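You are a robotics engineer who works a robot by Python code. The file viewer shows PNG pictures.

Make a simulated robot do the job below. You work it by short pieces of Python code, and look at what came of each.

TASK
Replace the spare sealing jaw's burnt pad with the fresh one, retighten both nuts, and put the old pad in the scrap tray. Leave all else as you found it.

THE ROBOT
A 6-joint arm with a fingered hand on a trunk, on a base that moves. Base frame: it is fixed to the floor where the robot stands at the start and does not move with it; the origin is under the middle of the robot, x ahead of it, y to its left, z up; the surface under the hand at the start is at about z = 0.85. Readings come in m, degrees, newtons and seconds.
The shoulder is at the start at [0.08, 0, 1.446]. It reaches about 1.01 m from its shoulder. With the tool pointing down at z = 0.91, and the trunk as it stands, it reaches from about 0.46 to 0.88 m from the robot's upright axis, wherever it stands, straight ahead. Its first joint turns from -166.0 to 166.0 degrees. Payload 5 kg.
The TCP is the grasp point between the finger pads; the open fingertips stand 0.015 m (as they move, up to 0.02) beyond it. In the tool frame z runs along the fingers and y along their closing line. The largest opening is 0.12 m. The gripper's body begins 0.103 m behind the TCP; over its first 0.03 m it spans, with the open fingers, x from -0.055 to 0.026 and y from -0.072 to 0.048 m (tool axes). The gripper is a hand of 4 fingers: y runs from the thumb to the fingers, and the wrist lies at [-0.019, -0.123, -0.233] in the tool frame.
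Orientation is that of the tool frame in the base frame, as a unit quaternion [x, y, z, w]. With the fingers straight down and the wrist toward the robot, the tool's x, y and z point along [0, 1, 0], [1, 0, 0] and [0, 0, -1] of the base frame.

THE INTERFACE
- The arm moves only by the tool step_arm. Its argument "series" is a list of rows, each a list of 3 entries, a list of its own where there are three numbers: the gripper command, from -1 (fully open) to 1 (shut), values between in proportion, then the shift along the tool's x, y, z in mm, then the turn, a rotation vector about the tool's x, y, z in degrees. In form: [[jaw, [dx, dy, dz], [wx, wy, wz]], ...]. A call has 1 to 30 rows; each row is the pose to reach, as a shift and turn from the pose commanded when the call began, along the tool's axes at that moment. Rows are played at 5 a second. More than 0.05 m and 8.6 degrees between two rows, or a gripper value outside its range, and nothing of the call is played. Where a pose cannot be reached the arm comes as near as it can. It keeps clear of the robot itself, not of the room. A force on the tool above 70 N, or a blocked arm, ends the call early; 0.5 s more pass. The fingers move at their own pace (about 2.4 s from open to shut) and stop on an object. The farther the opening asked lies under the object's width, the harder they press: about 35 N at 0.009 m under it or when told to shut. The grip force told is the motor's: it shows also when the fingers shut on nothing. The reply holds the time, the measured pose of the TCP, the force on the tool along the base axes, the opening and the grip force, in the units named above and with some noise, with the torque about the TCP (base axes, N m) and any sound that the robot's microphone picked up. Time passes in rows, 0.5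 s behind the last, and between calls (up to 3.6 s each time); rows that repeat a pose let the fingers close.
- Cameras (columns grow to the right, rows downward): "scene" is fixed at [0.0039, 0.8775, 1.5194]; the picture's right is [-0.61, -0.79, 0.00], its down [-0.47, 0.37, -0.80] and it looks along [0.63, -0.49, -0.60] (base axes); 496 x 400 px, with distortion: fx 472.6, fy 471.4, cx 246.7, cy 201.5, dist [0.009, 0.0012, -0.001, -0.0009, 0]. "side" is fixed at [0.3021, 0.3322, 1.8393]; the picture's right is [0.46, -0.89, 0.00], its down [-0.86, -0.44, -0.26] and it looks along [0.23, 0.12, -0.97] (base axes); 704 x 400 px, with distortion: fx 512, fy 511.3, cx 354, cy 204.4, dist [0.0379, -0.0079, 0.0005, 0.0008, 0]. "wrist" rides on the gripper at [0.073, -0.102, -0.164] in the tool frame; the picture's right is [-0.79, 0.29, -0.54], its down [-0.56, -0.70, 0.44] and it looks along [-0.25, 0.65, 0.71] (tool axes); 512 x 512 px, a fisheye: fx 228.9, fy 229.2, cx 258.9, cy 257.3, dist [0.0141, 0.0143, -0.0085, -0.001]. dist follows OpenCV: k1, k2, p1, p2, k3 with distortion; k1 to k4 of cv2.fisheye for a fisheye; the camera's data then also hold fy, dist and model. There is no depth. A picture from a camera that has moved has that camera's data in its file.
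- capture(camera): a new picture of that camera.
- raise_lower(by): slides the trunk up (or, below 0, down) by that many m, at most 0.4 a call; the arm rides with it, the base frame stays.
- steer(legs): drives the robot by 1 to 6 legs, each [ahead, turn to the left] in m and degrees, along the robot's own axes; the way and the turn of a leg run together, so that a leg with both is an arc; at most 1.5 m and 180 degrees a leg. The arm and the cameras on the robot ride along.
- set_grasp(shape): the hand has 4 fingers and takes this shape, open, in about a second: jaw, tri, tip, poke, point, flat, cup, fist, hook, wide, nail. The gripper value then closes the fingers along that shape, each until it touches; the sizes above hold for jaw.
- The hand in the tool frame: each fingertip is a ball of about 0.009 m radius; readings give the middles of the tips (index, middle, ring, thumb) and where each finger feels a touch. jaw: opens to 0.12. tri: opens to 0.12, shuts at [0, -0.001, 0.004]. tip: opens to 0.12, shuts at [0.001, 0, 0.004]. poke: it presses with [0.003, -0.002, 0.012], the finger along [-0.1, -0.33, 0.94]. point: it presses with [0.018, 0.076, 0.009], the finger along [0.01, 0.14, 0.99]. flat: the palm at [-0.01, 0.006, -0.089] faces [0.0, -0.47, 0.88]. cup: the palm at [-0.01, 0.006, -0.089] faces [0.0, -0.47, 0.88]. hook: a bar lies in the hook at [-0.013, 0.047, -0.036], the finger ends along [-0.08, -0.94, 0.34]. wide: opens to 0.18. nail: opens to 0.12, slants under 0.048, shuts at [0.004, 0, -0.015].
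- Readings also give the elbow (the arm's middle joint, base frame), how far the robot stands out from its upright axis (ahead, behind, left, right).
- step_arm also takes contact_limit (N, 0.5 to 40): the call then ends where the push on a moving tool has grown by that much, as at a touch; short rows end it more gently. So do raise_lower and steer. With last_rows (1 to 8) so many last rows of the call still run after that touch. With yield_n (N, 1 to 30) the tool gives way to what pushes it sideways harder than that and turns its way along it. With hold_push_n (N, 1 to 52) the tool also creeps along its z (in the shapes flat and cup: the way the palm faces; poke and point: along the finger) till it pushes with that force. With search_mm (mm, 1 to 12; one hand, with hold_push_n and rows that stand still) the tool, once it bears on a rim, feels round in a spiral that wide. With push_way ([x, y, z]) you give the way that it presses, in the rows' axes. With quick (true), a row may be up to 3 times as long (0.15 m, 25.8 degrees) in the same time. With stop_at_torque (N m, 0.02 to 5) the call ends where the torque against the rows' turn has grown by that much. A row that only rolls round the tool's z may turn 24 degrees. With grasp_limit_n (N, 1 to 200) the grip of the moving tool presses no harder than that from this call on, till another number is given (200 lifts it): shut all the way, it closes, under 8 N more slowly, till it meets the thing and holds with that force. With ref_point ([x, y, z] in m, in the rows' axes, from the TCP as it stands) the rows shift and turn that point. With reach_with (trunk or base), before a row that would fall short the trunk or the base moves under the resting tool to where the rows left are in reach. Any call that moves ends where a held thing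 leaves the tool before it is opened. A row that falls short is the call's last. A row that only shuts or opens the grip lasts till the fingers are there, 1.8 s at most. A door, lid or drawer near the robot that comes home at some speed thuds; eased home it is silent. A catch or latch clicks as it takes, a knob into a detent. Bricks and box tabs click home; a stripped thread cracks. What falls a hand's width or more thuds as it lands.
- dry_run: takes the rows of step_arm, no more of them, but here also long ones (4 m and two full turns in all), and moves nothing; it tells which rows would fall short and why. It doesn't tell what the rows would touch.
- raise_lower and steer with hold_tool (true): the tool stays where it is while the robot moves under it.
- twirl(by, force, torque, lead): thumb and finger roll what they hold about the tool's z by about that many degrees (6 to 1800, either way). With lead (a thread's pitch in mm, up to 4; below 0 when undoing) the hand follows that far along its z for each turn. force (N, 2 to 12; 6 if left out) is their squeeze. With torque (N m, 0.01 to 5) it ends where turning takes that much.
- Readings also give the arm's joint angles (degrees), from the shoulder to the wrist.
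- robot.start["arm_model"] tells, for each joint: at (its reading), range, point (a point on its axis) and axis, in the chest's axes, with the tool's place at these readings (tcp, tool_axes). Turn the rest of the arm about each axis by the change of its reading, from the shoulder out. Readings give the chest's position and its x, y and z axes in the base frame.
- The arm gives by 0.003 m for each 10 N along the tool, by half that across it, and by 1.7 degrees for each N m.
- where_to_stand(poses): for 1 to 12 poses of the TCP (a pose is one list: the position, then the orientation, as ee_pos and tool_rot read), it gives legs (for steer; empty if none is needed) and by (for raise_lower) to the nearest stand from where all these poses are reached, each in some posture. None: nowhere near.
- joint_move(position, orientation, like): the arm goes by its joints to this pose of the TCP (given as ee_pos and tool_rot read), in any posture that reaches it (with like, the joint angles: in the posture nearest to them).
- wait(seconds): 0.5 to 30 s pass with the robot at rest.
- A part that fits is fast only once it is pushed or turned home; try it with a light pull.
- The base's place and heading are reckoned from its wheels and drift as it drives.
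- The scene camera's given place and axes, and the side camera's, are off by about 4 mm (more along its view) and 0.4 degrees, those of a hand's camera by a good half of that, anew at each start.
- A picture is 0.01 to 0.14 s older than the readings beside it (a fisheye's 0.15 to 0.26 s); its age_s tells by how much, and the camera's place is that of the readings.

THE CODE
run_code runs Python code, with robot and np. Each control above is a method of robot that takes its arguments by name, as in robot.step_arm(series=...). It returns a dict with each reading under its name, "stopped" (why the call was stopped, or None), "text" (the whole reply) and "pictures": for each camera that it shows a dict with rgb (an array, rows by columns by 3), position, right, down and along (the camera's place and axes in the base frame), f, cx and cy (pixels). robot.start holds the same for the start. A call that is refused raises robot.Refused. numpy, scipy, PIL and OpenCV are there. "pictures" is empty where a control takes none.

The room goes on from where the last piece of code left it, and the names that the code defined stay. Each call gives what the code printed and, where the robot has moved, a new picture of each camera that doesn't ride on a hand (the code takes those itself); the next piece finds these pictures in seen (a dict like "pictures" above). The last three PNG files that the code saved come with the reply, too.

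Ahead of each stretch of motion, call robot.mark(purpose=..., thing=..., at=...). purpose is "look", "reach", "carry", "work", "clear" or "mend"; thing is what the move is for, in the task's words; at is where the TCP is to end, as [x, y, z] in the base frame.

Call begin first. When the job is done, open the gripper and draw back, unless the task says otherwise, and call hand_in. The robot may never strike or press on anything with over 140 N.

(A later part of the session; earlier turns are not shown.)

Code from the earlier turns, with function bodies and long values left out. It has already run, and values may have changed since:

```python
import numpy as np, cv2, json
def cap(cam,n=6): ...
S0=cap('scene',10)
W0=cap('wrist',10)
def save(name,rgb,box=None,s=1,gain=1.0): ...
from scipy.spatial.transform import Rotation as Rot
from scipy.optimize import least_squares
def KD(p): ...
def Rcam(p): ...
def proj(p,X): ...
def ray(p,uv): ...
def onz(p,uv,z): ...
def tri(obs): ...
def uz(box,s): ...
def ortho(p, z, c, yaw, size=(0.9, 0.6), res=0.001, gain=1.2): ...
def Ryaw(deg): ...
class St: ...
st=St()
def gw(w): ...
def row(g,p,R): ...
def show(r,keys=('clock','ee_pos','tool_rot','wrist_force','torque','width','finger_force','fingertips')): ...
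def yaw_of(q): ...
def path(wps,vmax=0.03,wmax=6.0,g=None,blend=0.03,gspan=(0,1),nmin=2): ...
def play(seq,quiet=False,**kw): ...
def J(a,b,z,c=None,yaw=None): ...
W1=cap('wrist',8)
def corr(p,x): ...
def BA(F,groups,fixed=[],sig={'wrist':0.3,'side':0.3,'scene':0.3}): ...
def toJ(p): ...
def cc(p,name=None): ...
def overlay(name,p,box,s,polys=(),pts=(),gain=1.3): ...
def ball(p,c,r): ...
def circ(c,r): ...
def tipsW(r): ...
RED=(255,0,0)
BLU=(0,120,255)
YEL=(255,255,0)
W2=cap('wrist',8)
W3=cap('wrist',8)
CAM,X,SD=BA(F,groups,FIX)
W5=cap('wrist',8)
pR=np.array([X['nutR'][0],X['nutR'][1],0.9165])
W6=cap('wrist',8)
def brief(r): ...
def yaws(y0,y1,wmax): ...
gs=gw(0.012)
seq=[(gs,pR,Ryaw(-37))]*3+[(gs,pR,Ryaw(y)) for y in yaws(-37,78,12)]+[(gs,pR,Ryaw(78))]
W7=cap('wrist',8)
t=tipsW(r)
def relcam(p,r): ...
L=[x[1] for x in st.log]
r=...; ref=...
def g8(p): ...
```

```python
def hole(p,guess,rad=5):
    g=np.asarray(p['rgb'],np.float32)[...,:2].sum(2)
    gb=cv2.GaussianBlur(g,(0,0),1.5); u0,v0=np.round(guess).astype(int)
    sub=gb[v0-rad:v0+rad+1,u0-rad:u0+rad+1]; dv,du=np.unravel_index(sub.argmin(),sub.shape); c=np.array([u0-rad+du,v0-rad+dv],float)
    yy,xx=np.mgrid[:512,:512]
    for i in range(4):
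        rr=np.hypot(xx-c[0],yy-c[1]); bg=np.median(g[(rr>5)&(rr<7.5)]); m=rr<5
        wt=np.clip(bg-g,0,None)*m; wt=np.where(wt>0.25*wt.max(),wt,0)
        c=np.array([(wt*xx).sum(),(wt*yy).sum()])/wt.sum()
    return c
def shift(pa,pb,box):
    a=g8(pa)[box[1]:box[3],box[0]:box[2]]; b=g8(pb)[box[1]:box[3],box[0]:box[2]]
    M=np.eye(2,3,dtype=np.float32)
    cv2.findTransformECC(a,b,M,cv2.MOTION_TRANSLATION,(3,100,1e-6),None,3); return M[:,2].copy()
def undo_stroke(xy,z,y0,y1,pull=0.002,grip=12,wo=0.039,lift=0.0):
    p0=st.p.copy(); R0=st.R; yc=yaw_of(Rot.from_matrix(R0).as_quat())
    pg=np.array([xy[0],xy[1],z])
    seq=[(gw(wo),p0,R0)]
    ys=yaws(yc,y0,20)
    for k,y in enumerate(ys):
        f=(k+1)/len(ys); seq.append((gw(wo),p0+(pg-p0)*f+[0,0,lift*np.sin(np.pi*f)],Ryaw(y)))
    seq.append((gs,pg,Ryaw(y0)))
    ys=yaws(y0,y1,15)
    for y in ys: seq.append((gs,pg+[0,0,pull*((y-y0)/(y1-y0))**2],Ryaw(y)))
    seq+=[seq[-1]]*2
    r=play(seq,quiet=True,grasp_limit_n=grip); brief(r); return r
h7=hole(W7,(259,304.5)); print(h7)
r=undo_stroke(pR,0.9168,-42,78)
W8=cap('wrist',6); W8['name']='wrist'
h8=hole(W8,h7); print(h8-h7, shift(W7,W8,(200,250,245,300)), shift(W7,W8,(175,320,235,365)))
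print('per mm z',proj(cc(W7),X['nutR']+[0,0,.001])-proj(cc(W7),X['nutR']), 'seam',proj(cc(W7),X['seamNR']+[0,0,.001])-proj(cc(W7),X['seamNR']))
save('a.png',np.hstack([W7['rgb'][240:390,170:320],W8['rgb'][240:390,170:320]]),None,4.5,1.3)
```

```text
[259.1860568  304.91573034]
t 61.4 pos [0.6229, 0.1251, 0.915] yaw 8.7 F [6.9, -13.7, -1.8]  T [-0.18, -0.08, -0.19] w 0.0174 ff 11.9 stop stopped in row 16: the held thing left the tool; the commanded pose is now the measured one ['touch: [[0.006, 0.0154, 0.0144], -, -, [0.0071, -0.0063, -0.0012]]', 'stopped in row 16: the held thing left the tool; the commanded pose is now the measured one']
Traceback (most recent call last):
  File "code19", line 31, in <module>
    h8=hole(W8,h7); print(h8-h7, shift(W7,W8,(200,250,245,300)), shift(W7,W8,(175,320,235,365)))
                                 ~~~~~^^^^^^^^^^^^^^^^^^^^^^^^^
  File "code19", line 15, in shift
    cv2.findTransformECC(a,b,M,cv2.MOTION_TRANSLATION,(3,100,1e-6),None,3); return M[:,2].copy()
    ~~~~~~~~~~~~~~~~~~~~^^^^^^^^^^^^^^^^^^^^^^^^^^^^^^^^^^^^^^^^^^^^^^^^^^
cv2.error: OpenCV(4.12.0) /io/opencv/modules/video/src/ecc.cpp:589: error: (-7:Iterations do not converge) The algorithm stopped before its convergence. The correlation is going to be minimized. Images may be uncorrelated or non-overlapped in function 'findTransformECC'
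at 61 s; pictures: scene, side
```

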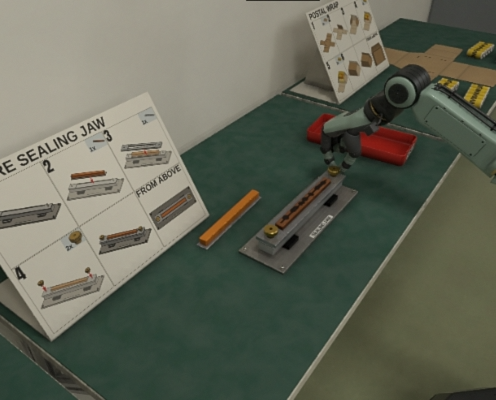

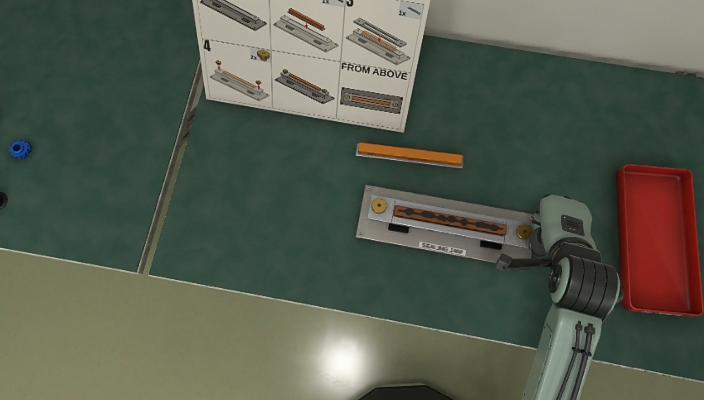

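```python
print(st.last['text'])
AM=robot.start['arm_model']
def FK(q,chest):
    Rm=np.eye(3); t=np.zeros(3)
    for i in range(7):
        axv=np.array(AM['axis'][i]); 
        if np.linalg.norm(axv)<0.5: continue
        Ri=Rot.from_rotvec(axv/np.linalg.norm(axv)*np.radians(q[i]-AM['at'][i])).as_matrix(); pt=np.array(AM['point'][i])
        t=t+Rm@(pt-Ri@pt); Rm=Rm@Ri
    return np.array(chest)+Rm@np.array(AM['tcp'])+t, Rm@np.array(AM['tool_axes']).T
IDX=[0,1,3,4,5,6]
def IK(p,R,chest,q0):
    def f(x):
        q=np.zeros(7); q[IDX]=x; pp,RR=FK(q,chest)
        return np.r_[(pp-p)*1000,np.degrees(Rot.from_matrix(RR@R.T).as_rotvec())*3]
    q=np.zeros(7); q[IDX]=least_squares(f,np.array(q0)[IDX]).x; return q
for rr in [robot.start]+[x[1] for x in st.log]:
    pp,RR=FK(rr['joint angles'],rr['chest position']); print(np.round((pp-rr['ee_pos'])*1000,1),np.round(np.degrees(Rot.from_matrix(RR@Rot.from_quat(rr['tool_rot']).as_matrix().T).as_rotvec()),2))
ch=st.last['chest position']; qs=np.array(st.last['joint angles'])
for y in [-10,0,5,10,15,20,25,30]:
    print(y,np.round(IK(np.array([pR[0],pR[1],0.917]),Ryaw(y),ch,qs),1))
t=tipsW(st.last)
overlay('a.png',cc(W8),(170,240,320,390),7,[(ball(W8,x,0.009),RED) for x in t[[0,3]]]+[(circ(X['nutR'],0.014),BLU)],pts=[(X['nutR']+[0,0,k*0.001],YEL) for k in range(6)]+[(X[k],RED) for k in X],gain=1.3)
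S8=cap('scene',8); S8['name']='scene'
save('b.png',np.hstack([S0['rgb'][150:205,305:365],S8['rgb'][150:205,305:365]]),None,11,1.5)
```

```text
clock: 61.4
ee_pos: [0.6229, 0.1251, 0.915]
tool_rot: [0.651, 0.759, -0.015, 0.009]
wrist_force: [6.9, -13.7, -1.8]
torque: [-0.18, -0.08, -0.19]
width: 0.0174
finger_force: 11.9
shape: tip
fingertips: [[0.0015, 0.0139, 0.0036], [-0.0112, -0.0028, -0.0689], [-0.0331, -0.0046, -0.0774], [-0.001, -0.0093, -0.0001]]
touch: [[0.006, 0.0154, 0.0144], -, -, [0.0071, -0.0063, -0.0012]]
joint angles: [-12.7, 9.5, 0.0, 102.1, -4.0, -75.2, 2.9]
elbow: [0.181, 0.0247, 1.0567]
joints allow a turn about the tool's z of: [100.0, -170.0]
trunk travel left (down, up): [-0.735, 0.105]
robot x, y, heading: [0.0, 0.0015, 0.1]
stands out: [0.676, 0.296, 0.338, 0.338]
chest position: [-0.0003, 0.0004, 1.4555]
chest axes: [[1.0, -0.0015, 0.0006], [0.0015, 1.0, -0.0008], [-0.0006, 0.0008, 1.0]]
stopped in row 16: the held thing left the tool; the commanded pose is now the measured one
[ 0.4  0.1 -0.7] [-0.02  0.1   0.01]
[1.  1.4 1.3] [ 0.02 -0.21  0.07]
[0.6 1.8 0.5] [-0.02 -0.06  0.05]
[-0.4 -0.2 -0.2] [-0.05  0.08  0.02]
[-0.7 -0.2 -0.5] [-0.03 -0.02 -0.16]
[-0.3  0.9  0.1] [-0.06 -0.22  0.13]
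-10 [-19.3  10.1   0.  101.4 -17.5 -78.7  27.7]
0 [-16.5   9.4   0.  102.3 -10.2 -76.1  15.8]
5 [-15.1   9.3   0.  102.4  -6.3 -75.3   9.7]
10 [-13.7   9.4   0.  102.4  -2.3 -74.8   3.5]
15 [-12.2   9.6   0.  102.1   1.7 -74.7  -2.6]
20 [-10.9  10.    0.  101.6   5.7 -75.   -8.8]
25 [ -9.6  10.5   0.  100.9   9.5 -75.6 -14.8]
30 [ -8.3  11.2   0.  100.   13.2 -76.5 -20.8]
at 61 s; pictures: a.png, b.png
```

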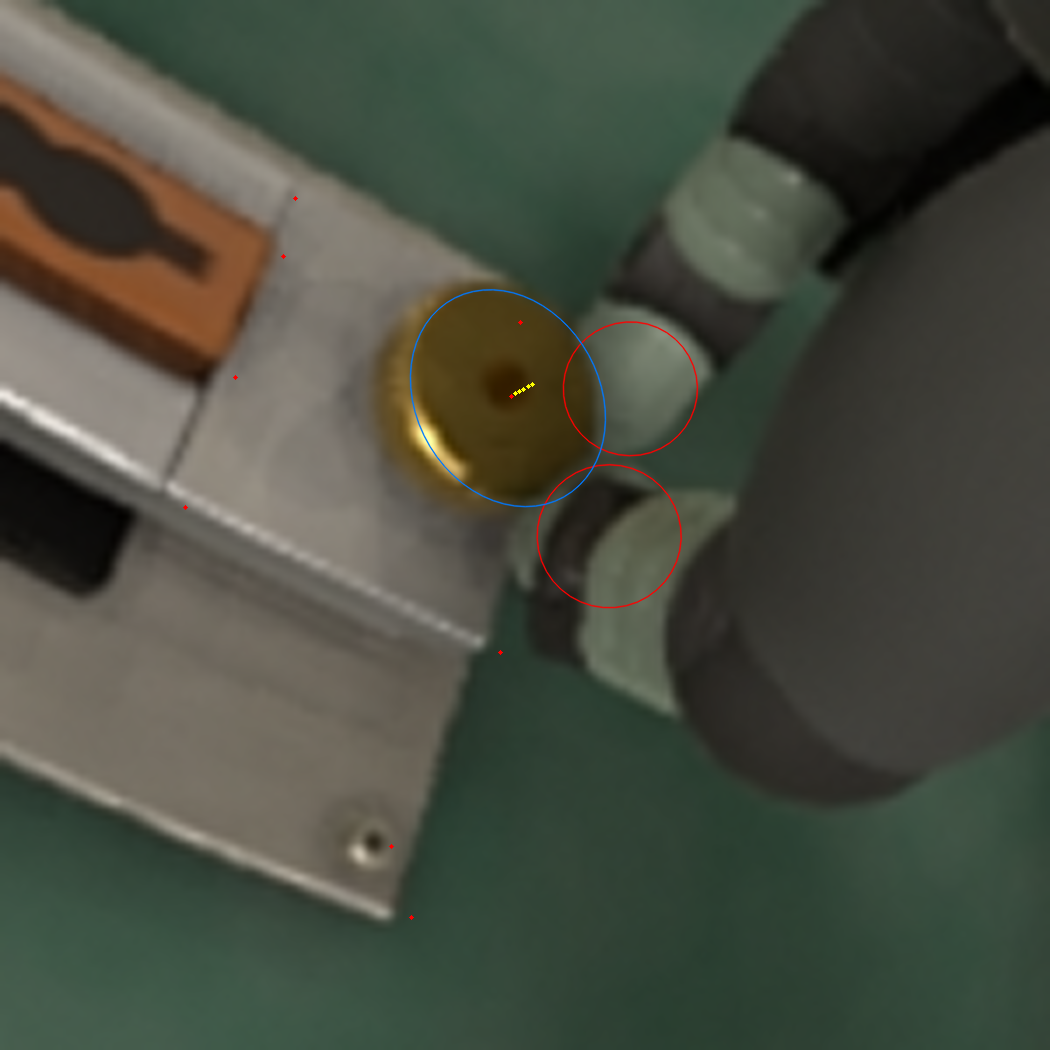

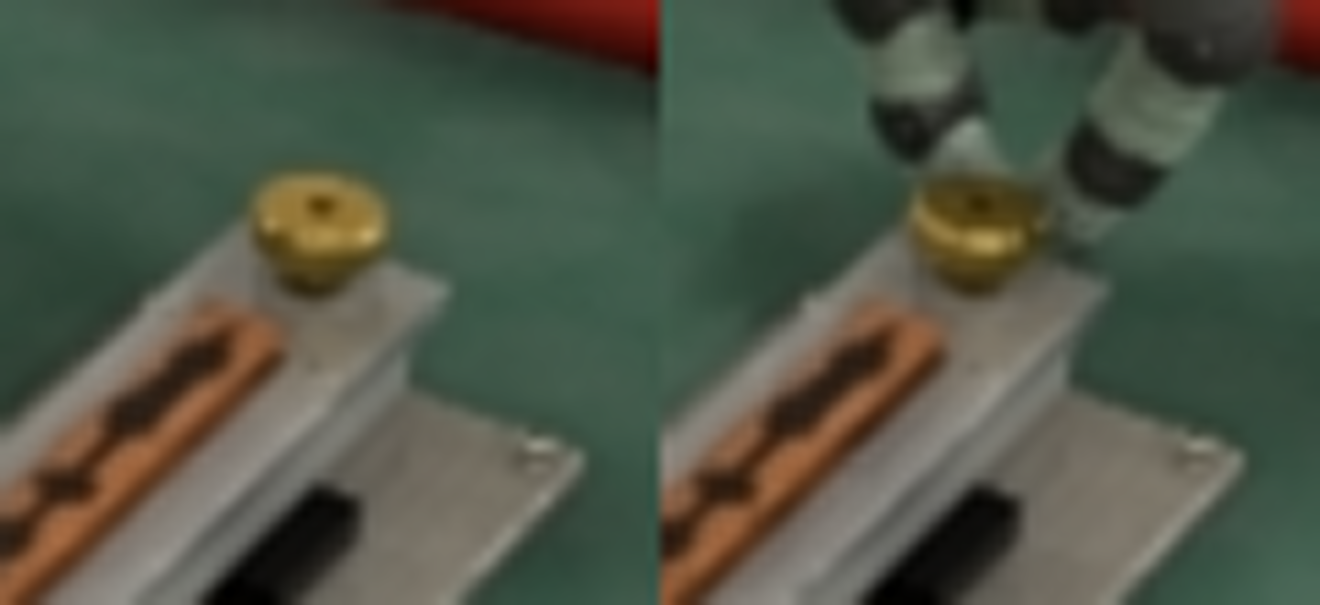

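```python
st.p=np.array(st.last['ee_pos']); st.R=Rot.from_quat(st.last['tool_rot']).as_matrix()
pg=np.array([pR[0],pR[1],0.917])
robot.mark(purpose='mend',thing='right nut (centre the pinch again)',at=list(pg))
go=gw(0.043)
seq=[(go,st.p.copy(),st.R)]; st.g=go
seq+=path([(pg,Ryaw(-5)),(pg+[0,0,1e-5],Ryaw(-42))],vmax=0.007,wmax=8,g=go)
r=play(seq)
W9=cap('wrist',6); W9['name']='wrist'; t=tipsW(r)
overlay('a.png',cc(W9),(170,240,320,390),7,[(ball(W9,x,0.009),RED) for x in t[[0,3]]]+[(circ(X['nutR'],0.014),BLU)],pts=[(X['nutR']+[0,0,k*0.001],YEL) for k in range(6)]+[(X[k],RED) for k in X],gain=1.3)
```

```text
clock: 66.2
ee_pos: [0.6171, 0.1464, 0.9175]
tool_rot: [0.911, 0.412, 0.002, -0.006]
wrist_force: [-1.2, -0.8, 0.7]
torque: [-0.03, 0.01, 0.0]
width: 0.0443
finger_force: 0.0
shape: tip
fingertips: [[-0.0011, 0.0311, 0.0051], [-0.0102, -0.0048, -0.056], [-0.0337, -0.0083, -0.0647], [0.0, -0.0322, 0.0037]]
touch: [-, -, -, [0.0069, -0.0269, 0.007]]
joint angles: [-26.1, 15.6, 0.0, 93.9, -33.1, -92.6, 60.9]
elbow: [0.2156, 0.0636, 1.0756]
joints allow a turn about the tool's z of: [50.0, -230.0]
trunk travel left (down, up): [-0.735, 0.105]
robot x, y, heading: [-0.0001, 0.0015, 0.1]
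stands out: [0.671, 0.296, 0.338, 0.338]
chest position: [0.0006, 0.0002, 1.4555]
chest axes: [[1.0, -0.0015, -0.0001], [0.0015, 1.0, 0.0], [0.0001, 0.0, 1.0]]
cmd [0.6194 0.1435 0.917 ] meas-cmd mm [-2.3  2.9  0.5] yaw -41.33
at 66 s; pictures: scene, side, a.png
```

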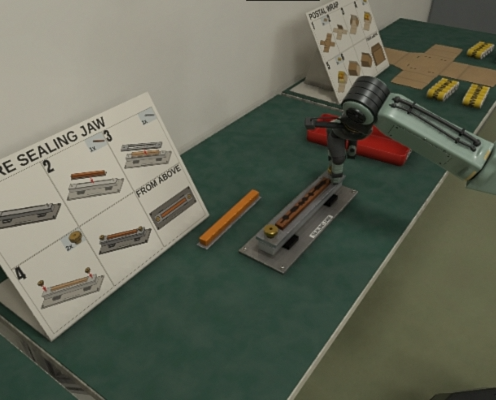

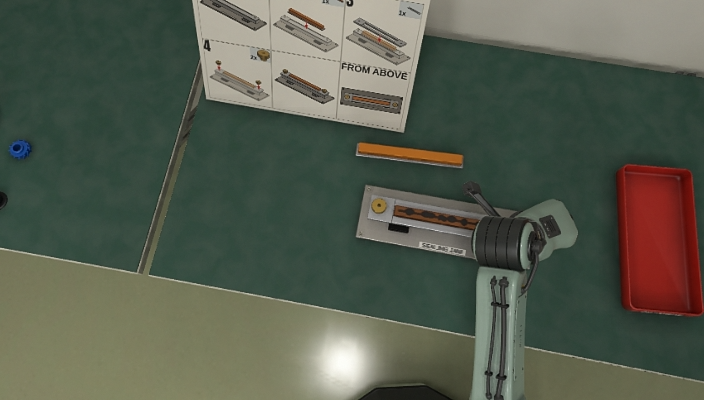

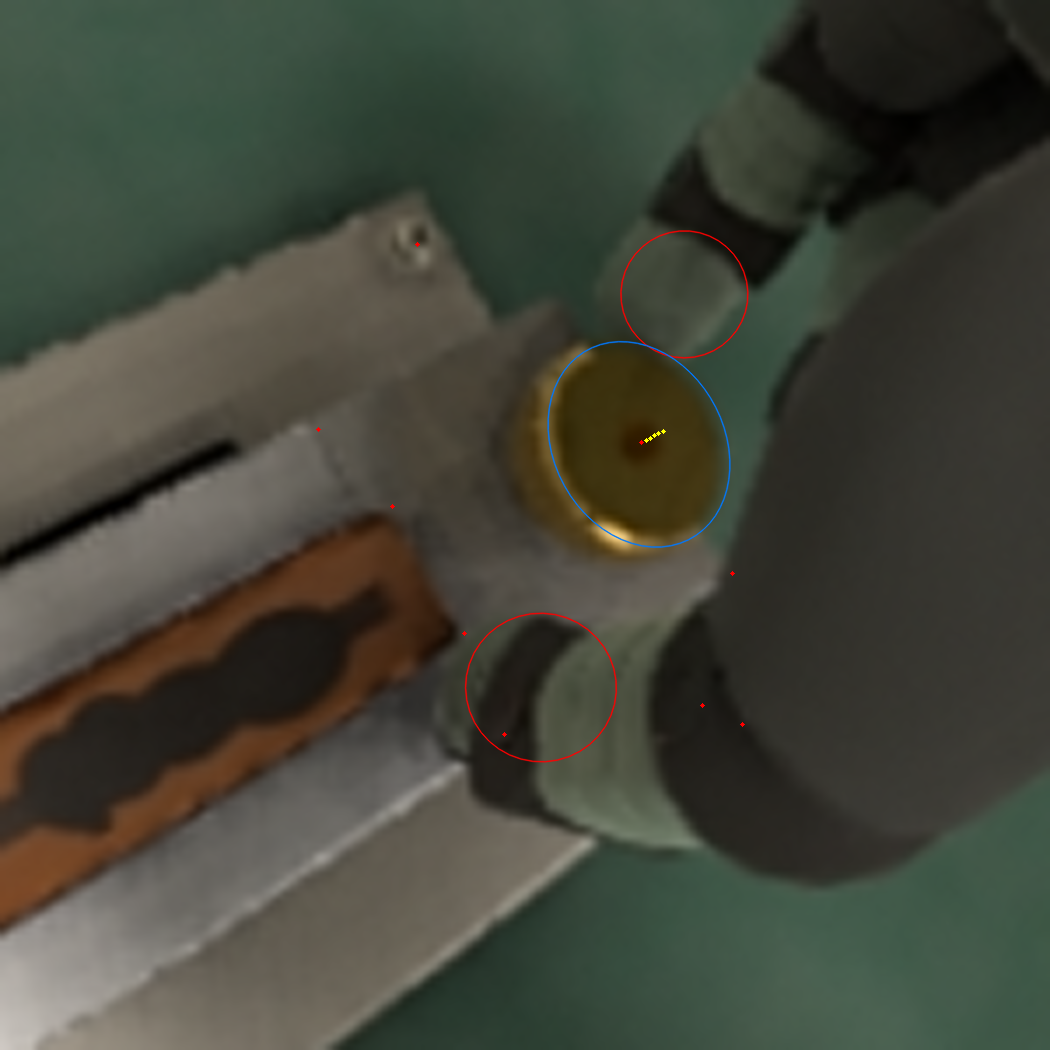

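```python
CAMT=np.array([0.0732,-0.1014,-0.1639]); CAMR=np.mean([relcam(p,r_)[1] for p,r_ in [(W0,robot.start),(W1,L[0]),(W2,L[1]),(W6,L[2]),(W7,L[3])]],0)
def meas(r=None):
    r=r or st.last
    p=robot.capture(camera='wrist')['pictures']['wrist']
    R1=Rot.from_quat(r['tool_rot']); R2=Rot.from_matrix(Rcam(p).T@CAMR)
    R=Rot.concatenate([R1,R2]).mean().as_matrix()
    return (np.array(r['ee_pos'])+p['position']-R@CAMT)/2, R
st.p,st.R=meas(); print(st.p)
robot.mark(purpose='work',thing='right nut (undo)',at=list(pg))
seq=path([(pg,Ryaw(-36))],vmax=0.003,g=gw(0.036))+[(gs,pg,Ryaw(-36))]
r=play(seq,quiet=True,grasp_limit_n=12); brief(r); print(meas()[0]-pg)
def yaws(y0,y1,wmax,ramp=3.5):
    for n in range(2,60):
        v=np.minimum(1,np.minimum(np.arange(n)+1,n-np.arange(n))/ramp)
        if abs(y1-y0)/v.sum()<=wmax: break
    return y0+(y1-y0)*np.cumsum(v)/v.sum()
seq=[(gs,pg+[0,0,0.0015*((y+36)/114)**2],Ryaw(y)) for y in yaws(-36,78,7.5)]
seq+=[seq[-1]]*2; print(len(seq))
r=play(seq,quiet=True,contact_limit=14); brief(r)
W10=cap('wrist',6); W10['name']='wrist'; t=tipsW(r); print(r['fingertips'])
save('a.png',np.hstack([W7['rgb'][240:390,170:320],W10['rgb'][240:390,170:320]]),None,4.5,1.3)
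```

```text
[0.61693217 0.14721176 0.91725333]
t 68.1 pos [0.6199, 0.1443, 0.9169] yaw -35.8 F [-0.9, 0.5, 1.7]  T [-0.02, 0.0, 0.01] w 0.0257 ff 12.1 stop None ['touch: [[0.001, 0.0137, 0.0047], -, -, [0.001, -0.0139, 0.0042]]']
[-0.000375    0.00072615 -0.00014962]
20
t 72.4 pos [0.6203, 0.143, 0.9174] yaw 78.1 F [-2.1, 0.2, -0.4] [-1.59, 0.79, -1.45] T [0.02, -0.04, -0.03] w 0.0234 ff 12.1 stop None ['touch: [[0.0017, 0.0126, 0.0049], -, -, [0.001, -0.0145, 0.0032]]']
[[0.0012, 0.0209, 0.0053], [-0.0111, -0.0031, -0.0687], [-0.0334, -0.0067, -0.0778], [0.0008, -0.0209, 0.0029]]
at 72 s; pictures: scene, side, a.png
```

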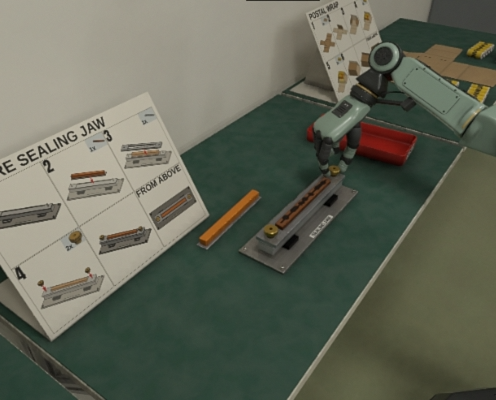

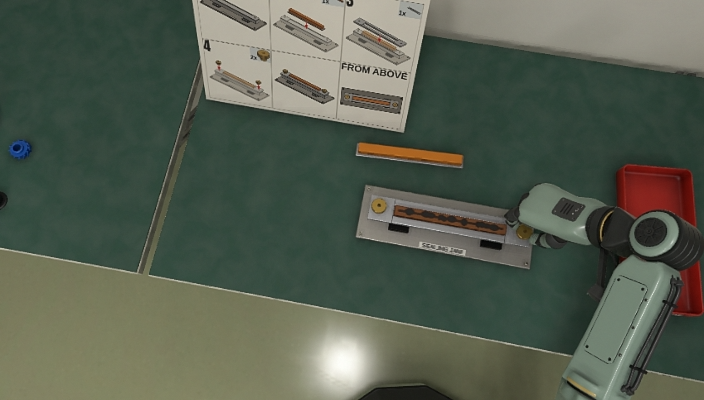

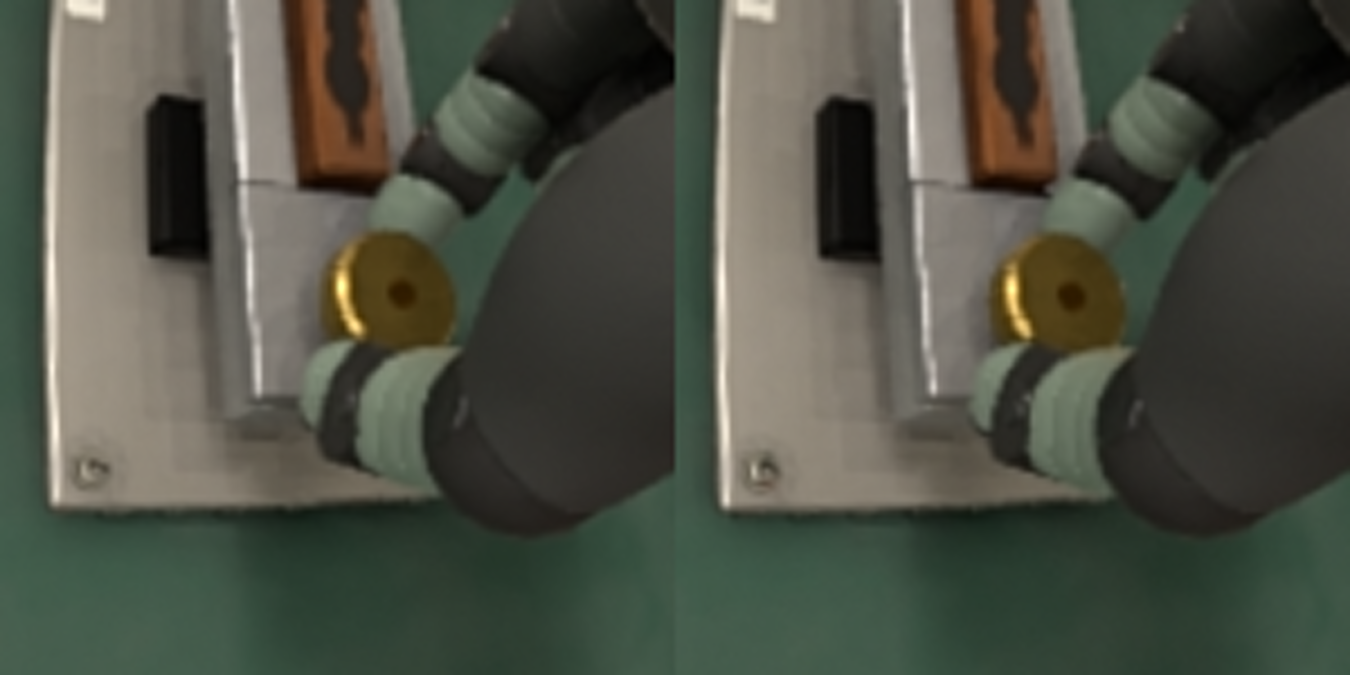

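```python
def shift(pa,pb,box,R=8):
    A=g8(pa); B=g8(pb)
    a=A[box[1]:box[3],box[0]:box[2]]; b=B[box[1]-R:box[3]+R,box[0]-R:box[2]+R]
    m=cv2.matchTemplate(b,a,cv2.TM_CCOEFF_NORMED); dv,du=np.unravel_index(m.argmax(),m.shape)
    yy,xx=np.mgrid[box[1]:box[3],box[0]:box[2]].astype(np.float32)
    Ab=cv2.GaussianBlur(A,(0,0),0.8); Bb=cv2.GaussianBlur(B,(0,0),0.8); a=Ab[box[1]:box[3],box[0]:box[2]].ravel()
    from scipy.ndimage import map_coordinates
    def f(x):
        bb=map_coordinates(Bb,[yy.ravel()+x[1],xx.ravel()+x[0]],order=3); return bb*x[2]+x[3]-a
    return least_squares(f,[du-R,dv-R,1,0],diff_step=None).x[:2]
def rise(pa,pb):
    ha=hole(pa,(259,305)); hb=hole(pb,(259,305))
    s1=shift(pa,pb,(218,262,250,290)); s2=shift(pa,pb,(218,305,234,335))
    print('hole',np.round(hb-ha,2),'static',np.round(s1,2),np.round(s2,2))
    return hb-ha-(s1+s2)/2
print(rise(W7,W10))
print('per mm z',proj(cc(W7),X['nutR']+[0,0,.001])-proj(cc(W7),X['nutR']), 'seam',proj(cc(W7),X['seamNR']+[0,0,.001])-proj(cc(W7),X['seamNR']))
S10=cap('scene',10); S10['name']='scene'
save('b.png',np.hstack([S0['rgb'][150:205,305:365],S10['rgb'][150:205,305:365]]),None,11,1.5)
```

```text
hole [-1.34  0.57] static [-0.8   0.16] [-0.1   0.41]
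[-0.89184849  0.28970606]
per mm z [[ 0.60450325 -0.31833708]] seam [[ 0.43620353 -0.38248206]]
at 72 s; pictures: b.png
```

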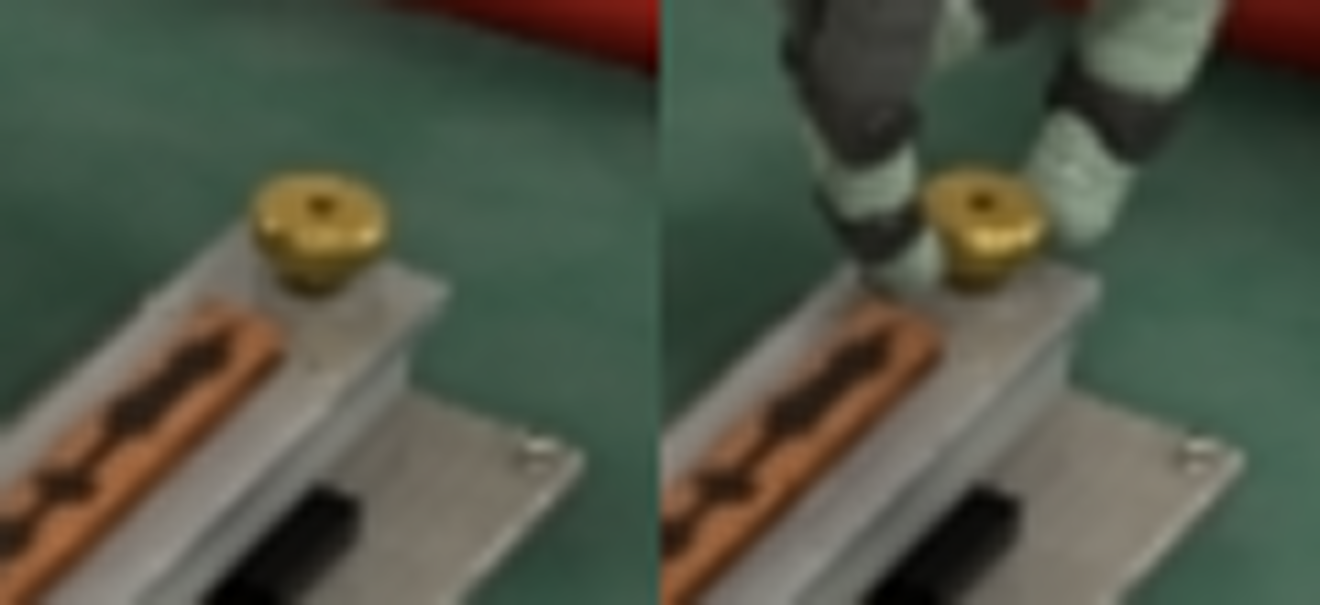

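```python
def shole(p,guess):
    g=np.asarray(p['rgb'],np.float32)[...,:2].sum(2)
    up=cv2.resize(g[int(guess[1])-8:int(guess[1])+9,int(guess[0])-8:int(guess[0])+9],None,fx=10,fy=10,interpolation=cv2.INTER_CUBIC)
    dog=cv2.GaussianBlur(up,(0,0),6)-cv2.GaussianBlur(up,(0,0),14)
    c=(np.array(guess)-[int(guess[0])-8,int(guess[1])-8]+0.5)*10-0.5
    yy,xx=np.mgrid[:170,:170]; dog[np.hypot(xx-c[0],yy-c[1])>17]=1e9
    v,u=np.unravel_index(dog.argmin(),dog.shape)
    return np.array([(u+.5)/10-.5+int(guess[0])-8,(v+.5)/10-.5+int(guess[1])-8])
S0c=cc(S0)
H0={k:shole(S0,proj(S0c,X[k])[0]) for k in('nutR','nutL')}
def nutrise(k,p,exp):
    e=(proj(S0c,X[k]+[0,0,0.001])-proj(S0c,X[k]))[0]
    h=shole(p,H0[k]+e*exp); dd=h-H0[k]
    return float(dd@e/(e@e)), float((dd[0]*e[1]-dd[1]*e[0])/np.linalg.norm(e))
print(nutrise('nutR',S10,1), nutrise('nutR',S8,1))
def regrip(pg,y0,wo=0.040,grip=12,lift=0.001):
    p0=st.p.copy(); yc=yaw_of(Rot.from_matrix(st.R).as_quat())
    seq=[(gw(wo),p0,st.R)]
    ys=yaws(yc,y0,13,3)
    for y in ys:
        f=(y-yc)/(y0-yc); seq.append((gw(wo),p0+(pg-p0)*f**3+[0,0,lift*np.sin(np.pi*f)],Ryaw(y)))
    seq+=[(gw(wo-0.006),pg,Ryaw(y0)),(gs,pg,Ryaw(y0))]
    return play(seq,quiet=True,grasp_limit_n=grip)
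def turn(pg,y0,y1,dz,pull=0.0,hold=2,wmax=7.5,**kw):
    seq=[(gs,pg+[0,0,dz*(y-y0)/(y1-y0)+pull*((y-y0)/(y1-y0))**6],Ryaw(y)) for y in yaws(y0,y1,wmax)]
    seq+=[seq[-1]]*hold
    return play(seq,quiet=True,**kw)
turns={'nutR':1.08,'nutL':0.0}
def undo(k,n,y0=-36,y1=80,z0=0.9165,xy=None):
    xy=X[k][:2] if xy is None else xy
    for i in range(n):
        pg=np.array([xy[0],xy[1],z0+turns[k]*0.001])
        r=regrip(pg,y0)
        if r['stopped'] or r['width']<0.021: brief(r); return False
        r=turn(pg,y0,y1,0.001*(y1-y0)/360,pull=0.002,contact_limit=16)
        turns[k]+=(y1-y0)/360
        S=cap('scene',6); st.S=S
        print('turns %.2f'%turns[k],'rise',np.round(nutrise(k,S,turns[k]+0.5),2),end=' '); brief(r)
        if r['stopped'] or r['mean force'][2]>-1.0: return False
    return True
print(undo('nutR',3))
save('b.png',np.hstack([S0['rgb'][150:205,305:365],st.S['rgb'][150:205,305:365]]),None,11,1.5)
```

```text
(0.8624793515821408, -0.05896113232056932) (-0.34939926424519724, 0.18482179127088658)
turns 1.40 rise [ 1.14 -0.05] t 82.0 pos [0.6201, 0.1443, 0.9185] yaw 80.1 F [-0.5, 0.7, -2.6] [-0.36, 0.73, -1.63] T [0.02, 0.01, -0.05] w 0.0256 ff 11.5 stop None ['touch: [[0.0021, 0.0134, 0.0054], -, -, [-0.0005, -0.014, 0.003]]']
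turns 1.72 rise [1.38 0.07] t 92.0 pos [0.619, 0.1444, 0.9195] yaw 80.0 F [0.4, 2.6, -2.4] [-0.14, 2.02, -1.58] T [0.02, -0.01, 0.0] w 0.0236 ff 11.9 stop None ['touch: [[0.0024, 0.0136, 0.0043], -, -, [0.0001, -0.0142, 0.003]]']
turns 2.05 rise [ 1.41 -0.03] t 101.6 pos [0.6203, 0.1439, 0.9192] yaw 80.1 F [-0.1, 2.4, -2.2] [-0.6, 2.45, -1.19] T [0.05, 0.04, -0.05] w 0.0242 ff 11.8 stop None ['touch: [[0.0026, 0.0133, 0.0051], -, -, [0.0004, -0.0138, 0.0027]]']
True
at 102 s; pictures: scene, side, b.png
```

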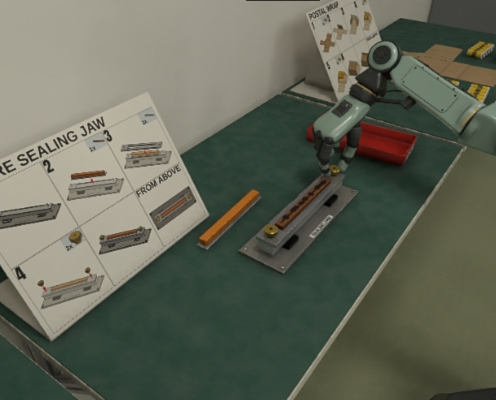

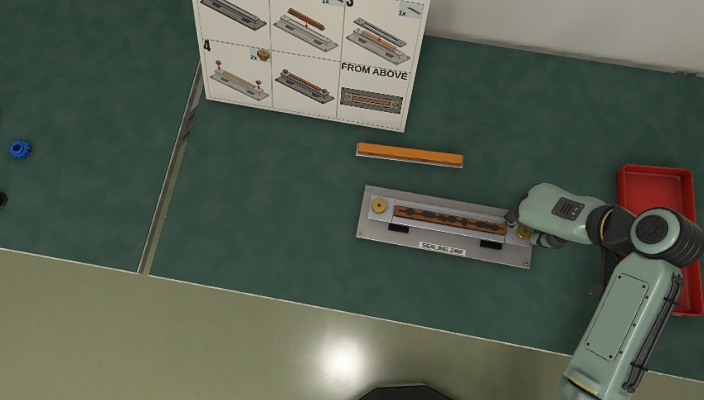

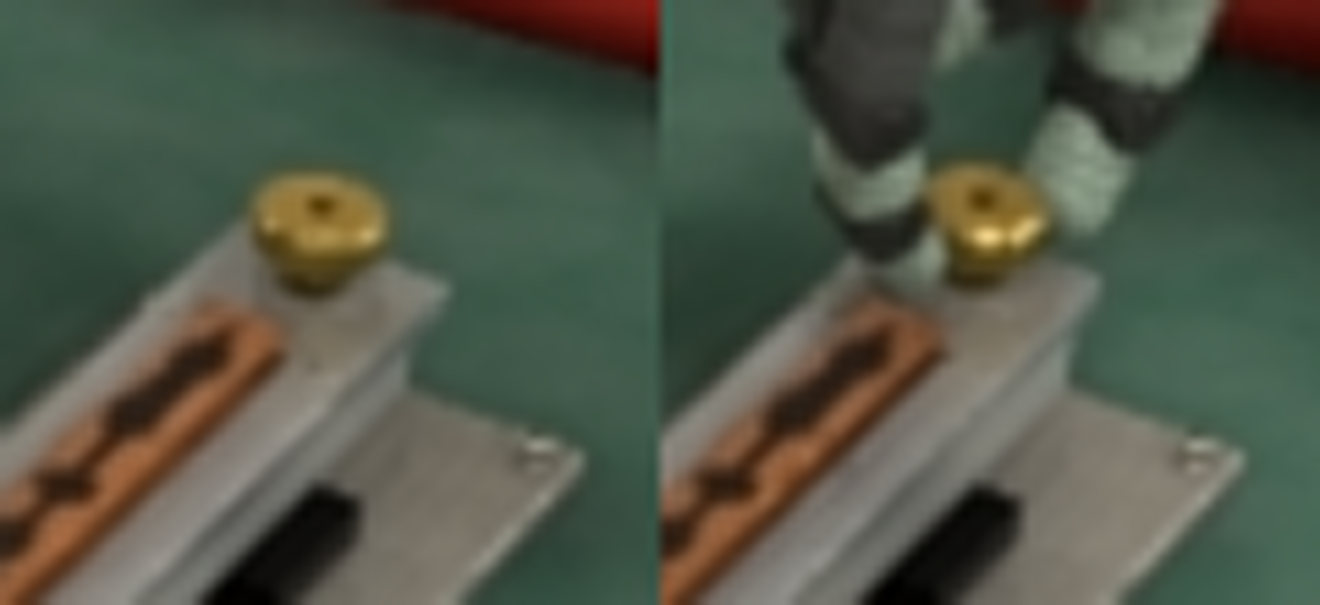

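```python
lastrise={'nutR':1.41,'nutL':0.0}
def undo(k,n,y0=-36,y1=80,z0=0.9165,xy=None,pitch=0.0009):
    xy=X[k][:2] if xy is None else xy
    for i in range(n):
        pg=np.array([xy[0],xy[1],z0+turns[k]*pitch])
        r=regrip(pg,y0)
        if r['stopped'] or r['width']<0.021: brief(r); return False
        r=turn(pg,y0,y1,pitch*(y1-y0)/360,pull=0.003,contact_limit=16)
        turns[k]+=(y1-y0)/360
        S=cap('scene',8); st.S=S; ri=nutrise(k,S,lastrise[k]+1.0)
        print('turns %.2f'%turns[k],'rise',np.round(ri,2),end=' '); brief(r)
        jump=ri[0]-lastrise[k]; lastrise[k]=ri[0]
        if r['stopped'] or r['mean force'][2]>-1.1 or jump>1.4: return False
    return True
print(undo('nutR',4))
save('b.png',np.hstack([S0['rgb'][150:205,305:365],st.S['rgb'][150:205,305:365]]),None,11,1.5)
```

```text
turns 2.37 rise [ 1.69 -0.02] t 112.2 pos [0.618, 0.1446, 0.9181] yaw 80.1 F [-2.7, -0.3, -4.9] [-3.31, 0.22, -4.68] T [0.06, 0.0, 0.0] w 0.0234 ff 12.6 stop None ['touch: [[0.0002, 0.0132, 0.0041], -, -, [-0.0013, -0.0138, 0.0031]]']
turns 2.69 rise [2.24 0.01] t 122.8 pos [0.6186, 0.1454, 0.9193] yaw 80.4 F [-1.6, 2.4, -3.4] [-2.93, 0.94, -3.71] T [0.02, 0.0, -0.03] w 0.0196 ff 11.8 stop None ['touch: [[0.0001, 0.0139, 0.0054], -, -, [0.0011, -0.0141, 0.0041]]']
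turns 3.01 rise [ 2.55 -0.08] t 133.5 pos [0.6193, 0.1435, 0.9192] yaw 80.2 F [-1.3, -1.6, -2.8] [-1.61, -1.02, -2.8] T [0.02, 0.03, -0.04] w 0.0197 ff 12.0 stop None ['touch: [[0.0008, 0.0138, 0.0054], -, -, [0.0, -0.0134, 0.004]]']
turns 3.34 rise [ 3.1  -0.05] t 143.6 pos [0.6175, 0.1439, 0.9203] yaw 80.2 F [-2.9, -0.7, -1.6] [-3.27, 0.1, -1.15] T [0.04, 0.02, -0.03] w 0.0241 ff 12.1 stop None ['touch: [[0.0021, 0.0142, 0.0045], -, -, [0.0004, -0.0134, 0.0029]]']
True
at 144 s; pictures: scene, side, b.png
```

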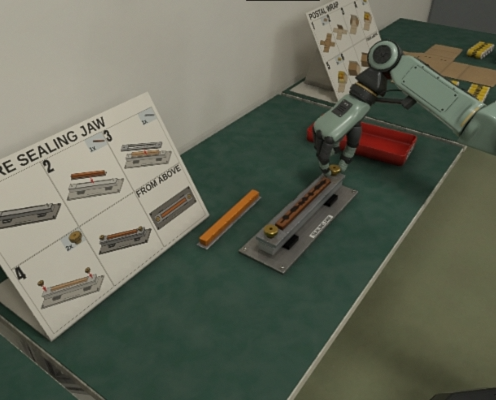

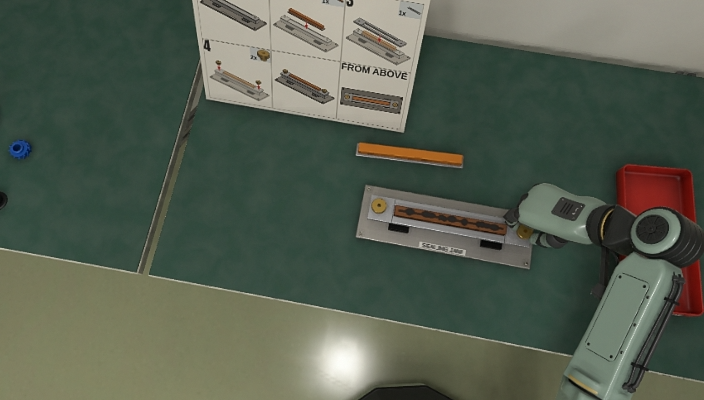

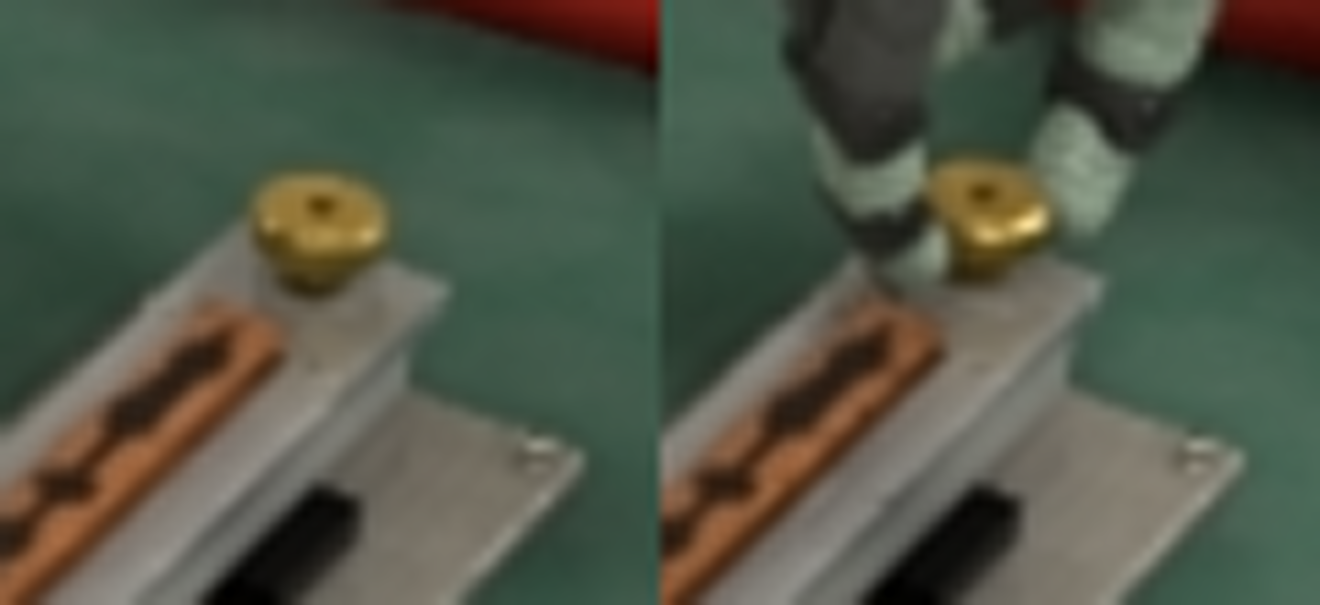

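```python
print(st.last['text']); print(st.p, meas()[0])
def wcam(n=6):
    """wrist picture with the pose averaged from both readings, mount corrected"""
    W=cap('wrist',n); p,R=meas(); W['name']='wrist'
    q=dict(W); q['position']=p+R@CAMT; Rc=CAMR@R.T; q['right'],q['down'],q['along']=Rc
    q=corr(q,CAM['wrist']); q['tp']=p; q['tR']=R; q['raw']=W; return q
W=wcam(); t=W['tp']+np.array(st.last['fingertips'])@W['tR'].T
n3=X['nutR']+[0,0,0.0032]
h=hole(W,proj(W,n3)[0]); print(onz(W,h,n3[2]),n3, W['tR'].T@(onz(W,h,n3[2])-W['tp']))
overlay('a.png',W,(170,240,320,390),7,[(ball(W,x,0.009),RED) for x in t[[0,3]]]+[(circ(n3,0.014),BLU)],pts=[(X['nutR']+[0,0,k*0.001],YEL) for k in range(6)]+[(X[k],RED) for k in X],gain=1.3);
```

```text
clock: 143.6
ee_pos: [0.6175, 0.1439, 0.9203]
tool_rot: [0.085, 0.996, -0.002, 0.001]
wrist_force: [-2.9, -0.7, -1.6]
mean force: [-3.27, 0.1, -1.15]
torque: [0.04, 0.02, -0.03]
width: 0.0241
finger_force: 12.1
shape: tip
fingertips: [[0.0007, 0.0202, 0.0034], [-0.0115, -0.0037, -0.0691], [-0.0328, -0.0054, -0.078], [-0.0004, -0.0209, 0.0028]]
touch: [[0.0021, 0.0142, 0.0045], -, -, [0.0004, -0.0134, 0.0029]]
joint angles: [-2.3, 23.8, 0.0, 81.9, 36.0, -95.7, -71.2]
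elbow: [0.2802, 0.0051, 1.0976]
joints allow a turn about the tool's z of: [170.0, -60.0]
trunk travel left (down, up): [-0.735, 0.105]
robot x, y, heading: [-0.0001, 0.0015, 0.1]
stands out: [0.68, 0.296, 0.338, 0.338]
chest position: [0.0004, 0.0004, 1.4555]
chest axes: [[1.0, -0.0015, 0.0], [0.0015, 1.0, -0.0001], [0.0, 0.0001, 1.0]]
[0.61944003 0.14350786 0.922502  ] [0.61807141 0.14453903 0.92052916]
[0.61930274 0.14542192 0.9194296 ] [0.61944003 0.14350786 0.9194296 ] [-0.00106326  0.00108376  0.00109529]
at 144 s; pictures: a.png
```

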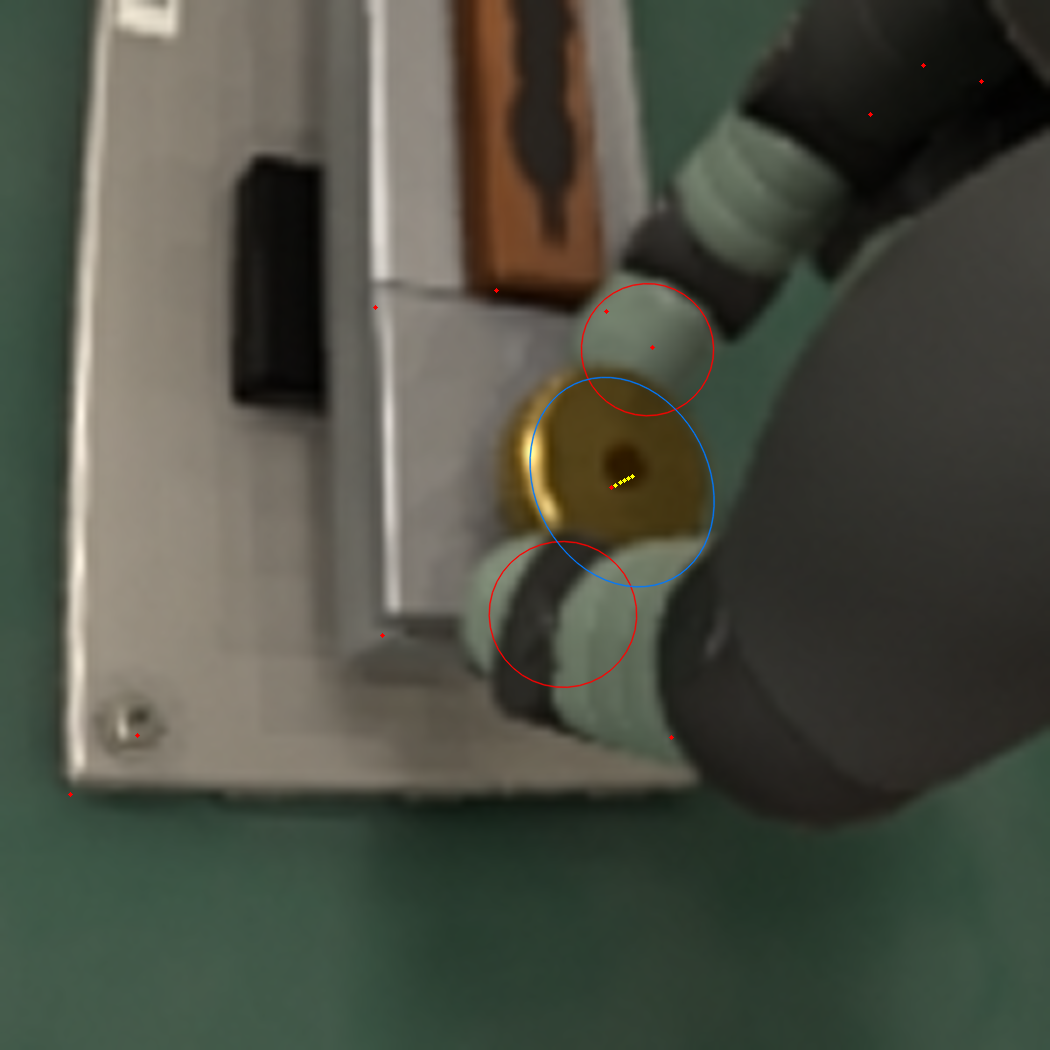

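```python
def sync(gain=0.7):
    p,R=meas(); e=p-st.p
    st.p=st.p+gain*e
    st.R=st.R@Rot.from_rotvec(gain*Rot.from_matrix(st.R.T@R).as_rotvec()*np.array([1,1,0.5])).as_matrix()
    return e
def swing(pg,y0,wo=0.040,lift=0.001):
    p0=st.p.copy(); R0=st.R; yc=yaw_of(Rot.from_matrix(st.R).as_quat())
    seq=[(gw(wo),p0,st.R)]
    for y in yaws(yc,y0,13,3):
        f=(y-yc)/(y0-yc); seq.append((gw(wo),p0+(pg-p0)*f**3+[0,0,lift*np.sin(np.pi*f)],Ryaw(y)))
    r=play(seq,quiet=True); e=sync(); return r,e
def turn(pg,y0,y1,dz,pull=0.0,hold=2,wmax=7.5,close=True,**kw):
    seq=[(gw(0.035),pg,Ryaw(y0)),(gs,pg,Ryaw(y0))] if close else []
    seq+=[(gs,pg+[0,0,dz*(y-y0)/(y1-y0)+pull*((y-y0)/(y1-y0))**6],Ryaw(y)) for y in yaws(y0,y1,wmax)]
    seq+=[seq[-1]]*hold
    return play(seq,quiet=True,**kw)
def undo(k,n,y0=-36,y1=80,z0=0.9162,xy=None,pitch=0.001,grip=12,first=False):
    xy=X[k][:2] if xy is None else xy
    for i in range(n):
        pg=np.array([xy[0],xy[1],z0+turns[k]*pitch])
        if not(first and i==0):
            r,e=swing(pg,y0); print('off',np.round(e*1000,1),end=' ')
            if r['stopped']: brief(r); return False
        r=turn(pg,y0,y1,pitch*(y1-y0)/360,pull=0.0027,contact_limit=18,grasp_limit_n=grip)
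        turns[k]+=(y1-y0)/360
        S=cap('scene',8); st.S=S; ri=nutrise(k,S,lastrise[k]+1.0)
        print('turns %.2f'%turns[k],'rise',np.round(ri,2),end=' '); brief(r)
        jump=ri[0]-lastrise[k]; lastrise[k]=ri[0]
        if r['stopped'] or r['mean force'][2]>-1.1 or jump>1.4: return False
    return True
print(undo('nutR',4,xy=np.array([0.6190,0.1442])))
save('b.png',np.hstack([S0['rgb'][150:205,305:365],st.S['rgb'][150:205,305:365]]),None,11,1.5)
```

```text
off [ 0.1 -0.5 -0.7] turns 3.66 rise [ 3.1  -0.05] t 152.7 pos [0.618, 0.1444, 0.9218] yaw 79.8 F [-1.5, -0.2, -4.9] [-0.98, -1.02, -4.66] T [0.02, 0.03, -0.02] w 0.0215 ff 12.2 stop None ['touch: [[0.0016, 0.0135, 0.0044], -, -, [-0.0005, -0.0143, 0.0037]]']
off [-0.6  0.6 -0.1] turns 3.98 rise [ 3.41 -0.14] t 163.0 pos [0.6177, 0.1443, 0.9202] yaw 80.2 F [-4.5, -0.1, -2.1] [-4.19, -0.43, -3.01] T [0.02, -0.02, -0.04] w 0.0237 ff 11.9 stop None ['touch: [[-0.0003, 0.014, 0.0049], -, -, [-0.0015, -0.014, 0.003]]']
off [0.6 0.  0.4] turns 4.30 rise [7.   0.74] t 173.2 pos [0.619, 0.1438, 0.9228] yaw 80.1 F [-1.0, 0.2, 0.1] [-0.21, -0.05, 0.31] T [-0.04, -0.02, 0.02] w 0.0244 ff 12.0 stop None ['touch: [[-0.0002, 0.0132, 0.004], -, -, [-0.0013, -0.0141, 0.0028]]']
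False
at 173 s; pictures: scene, side, b.png
```

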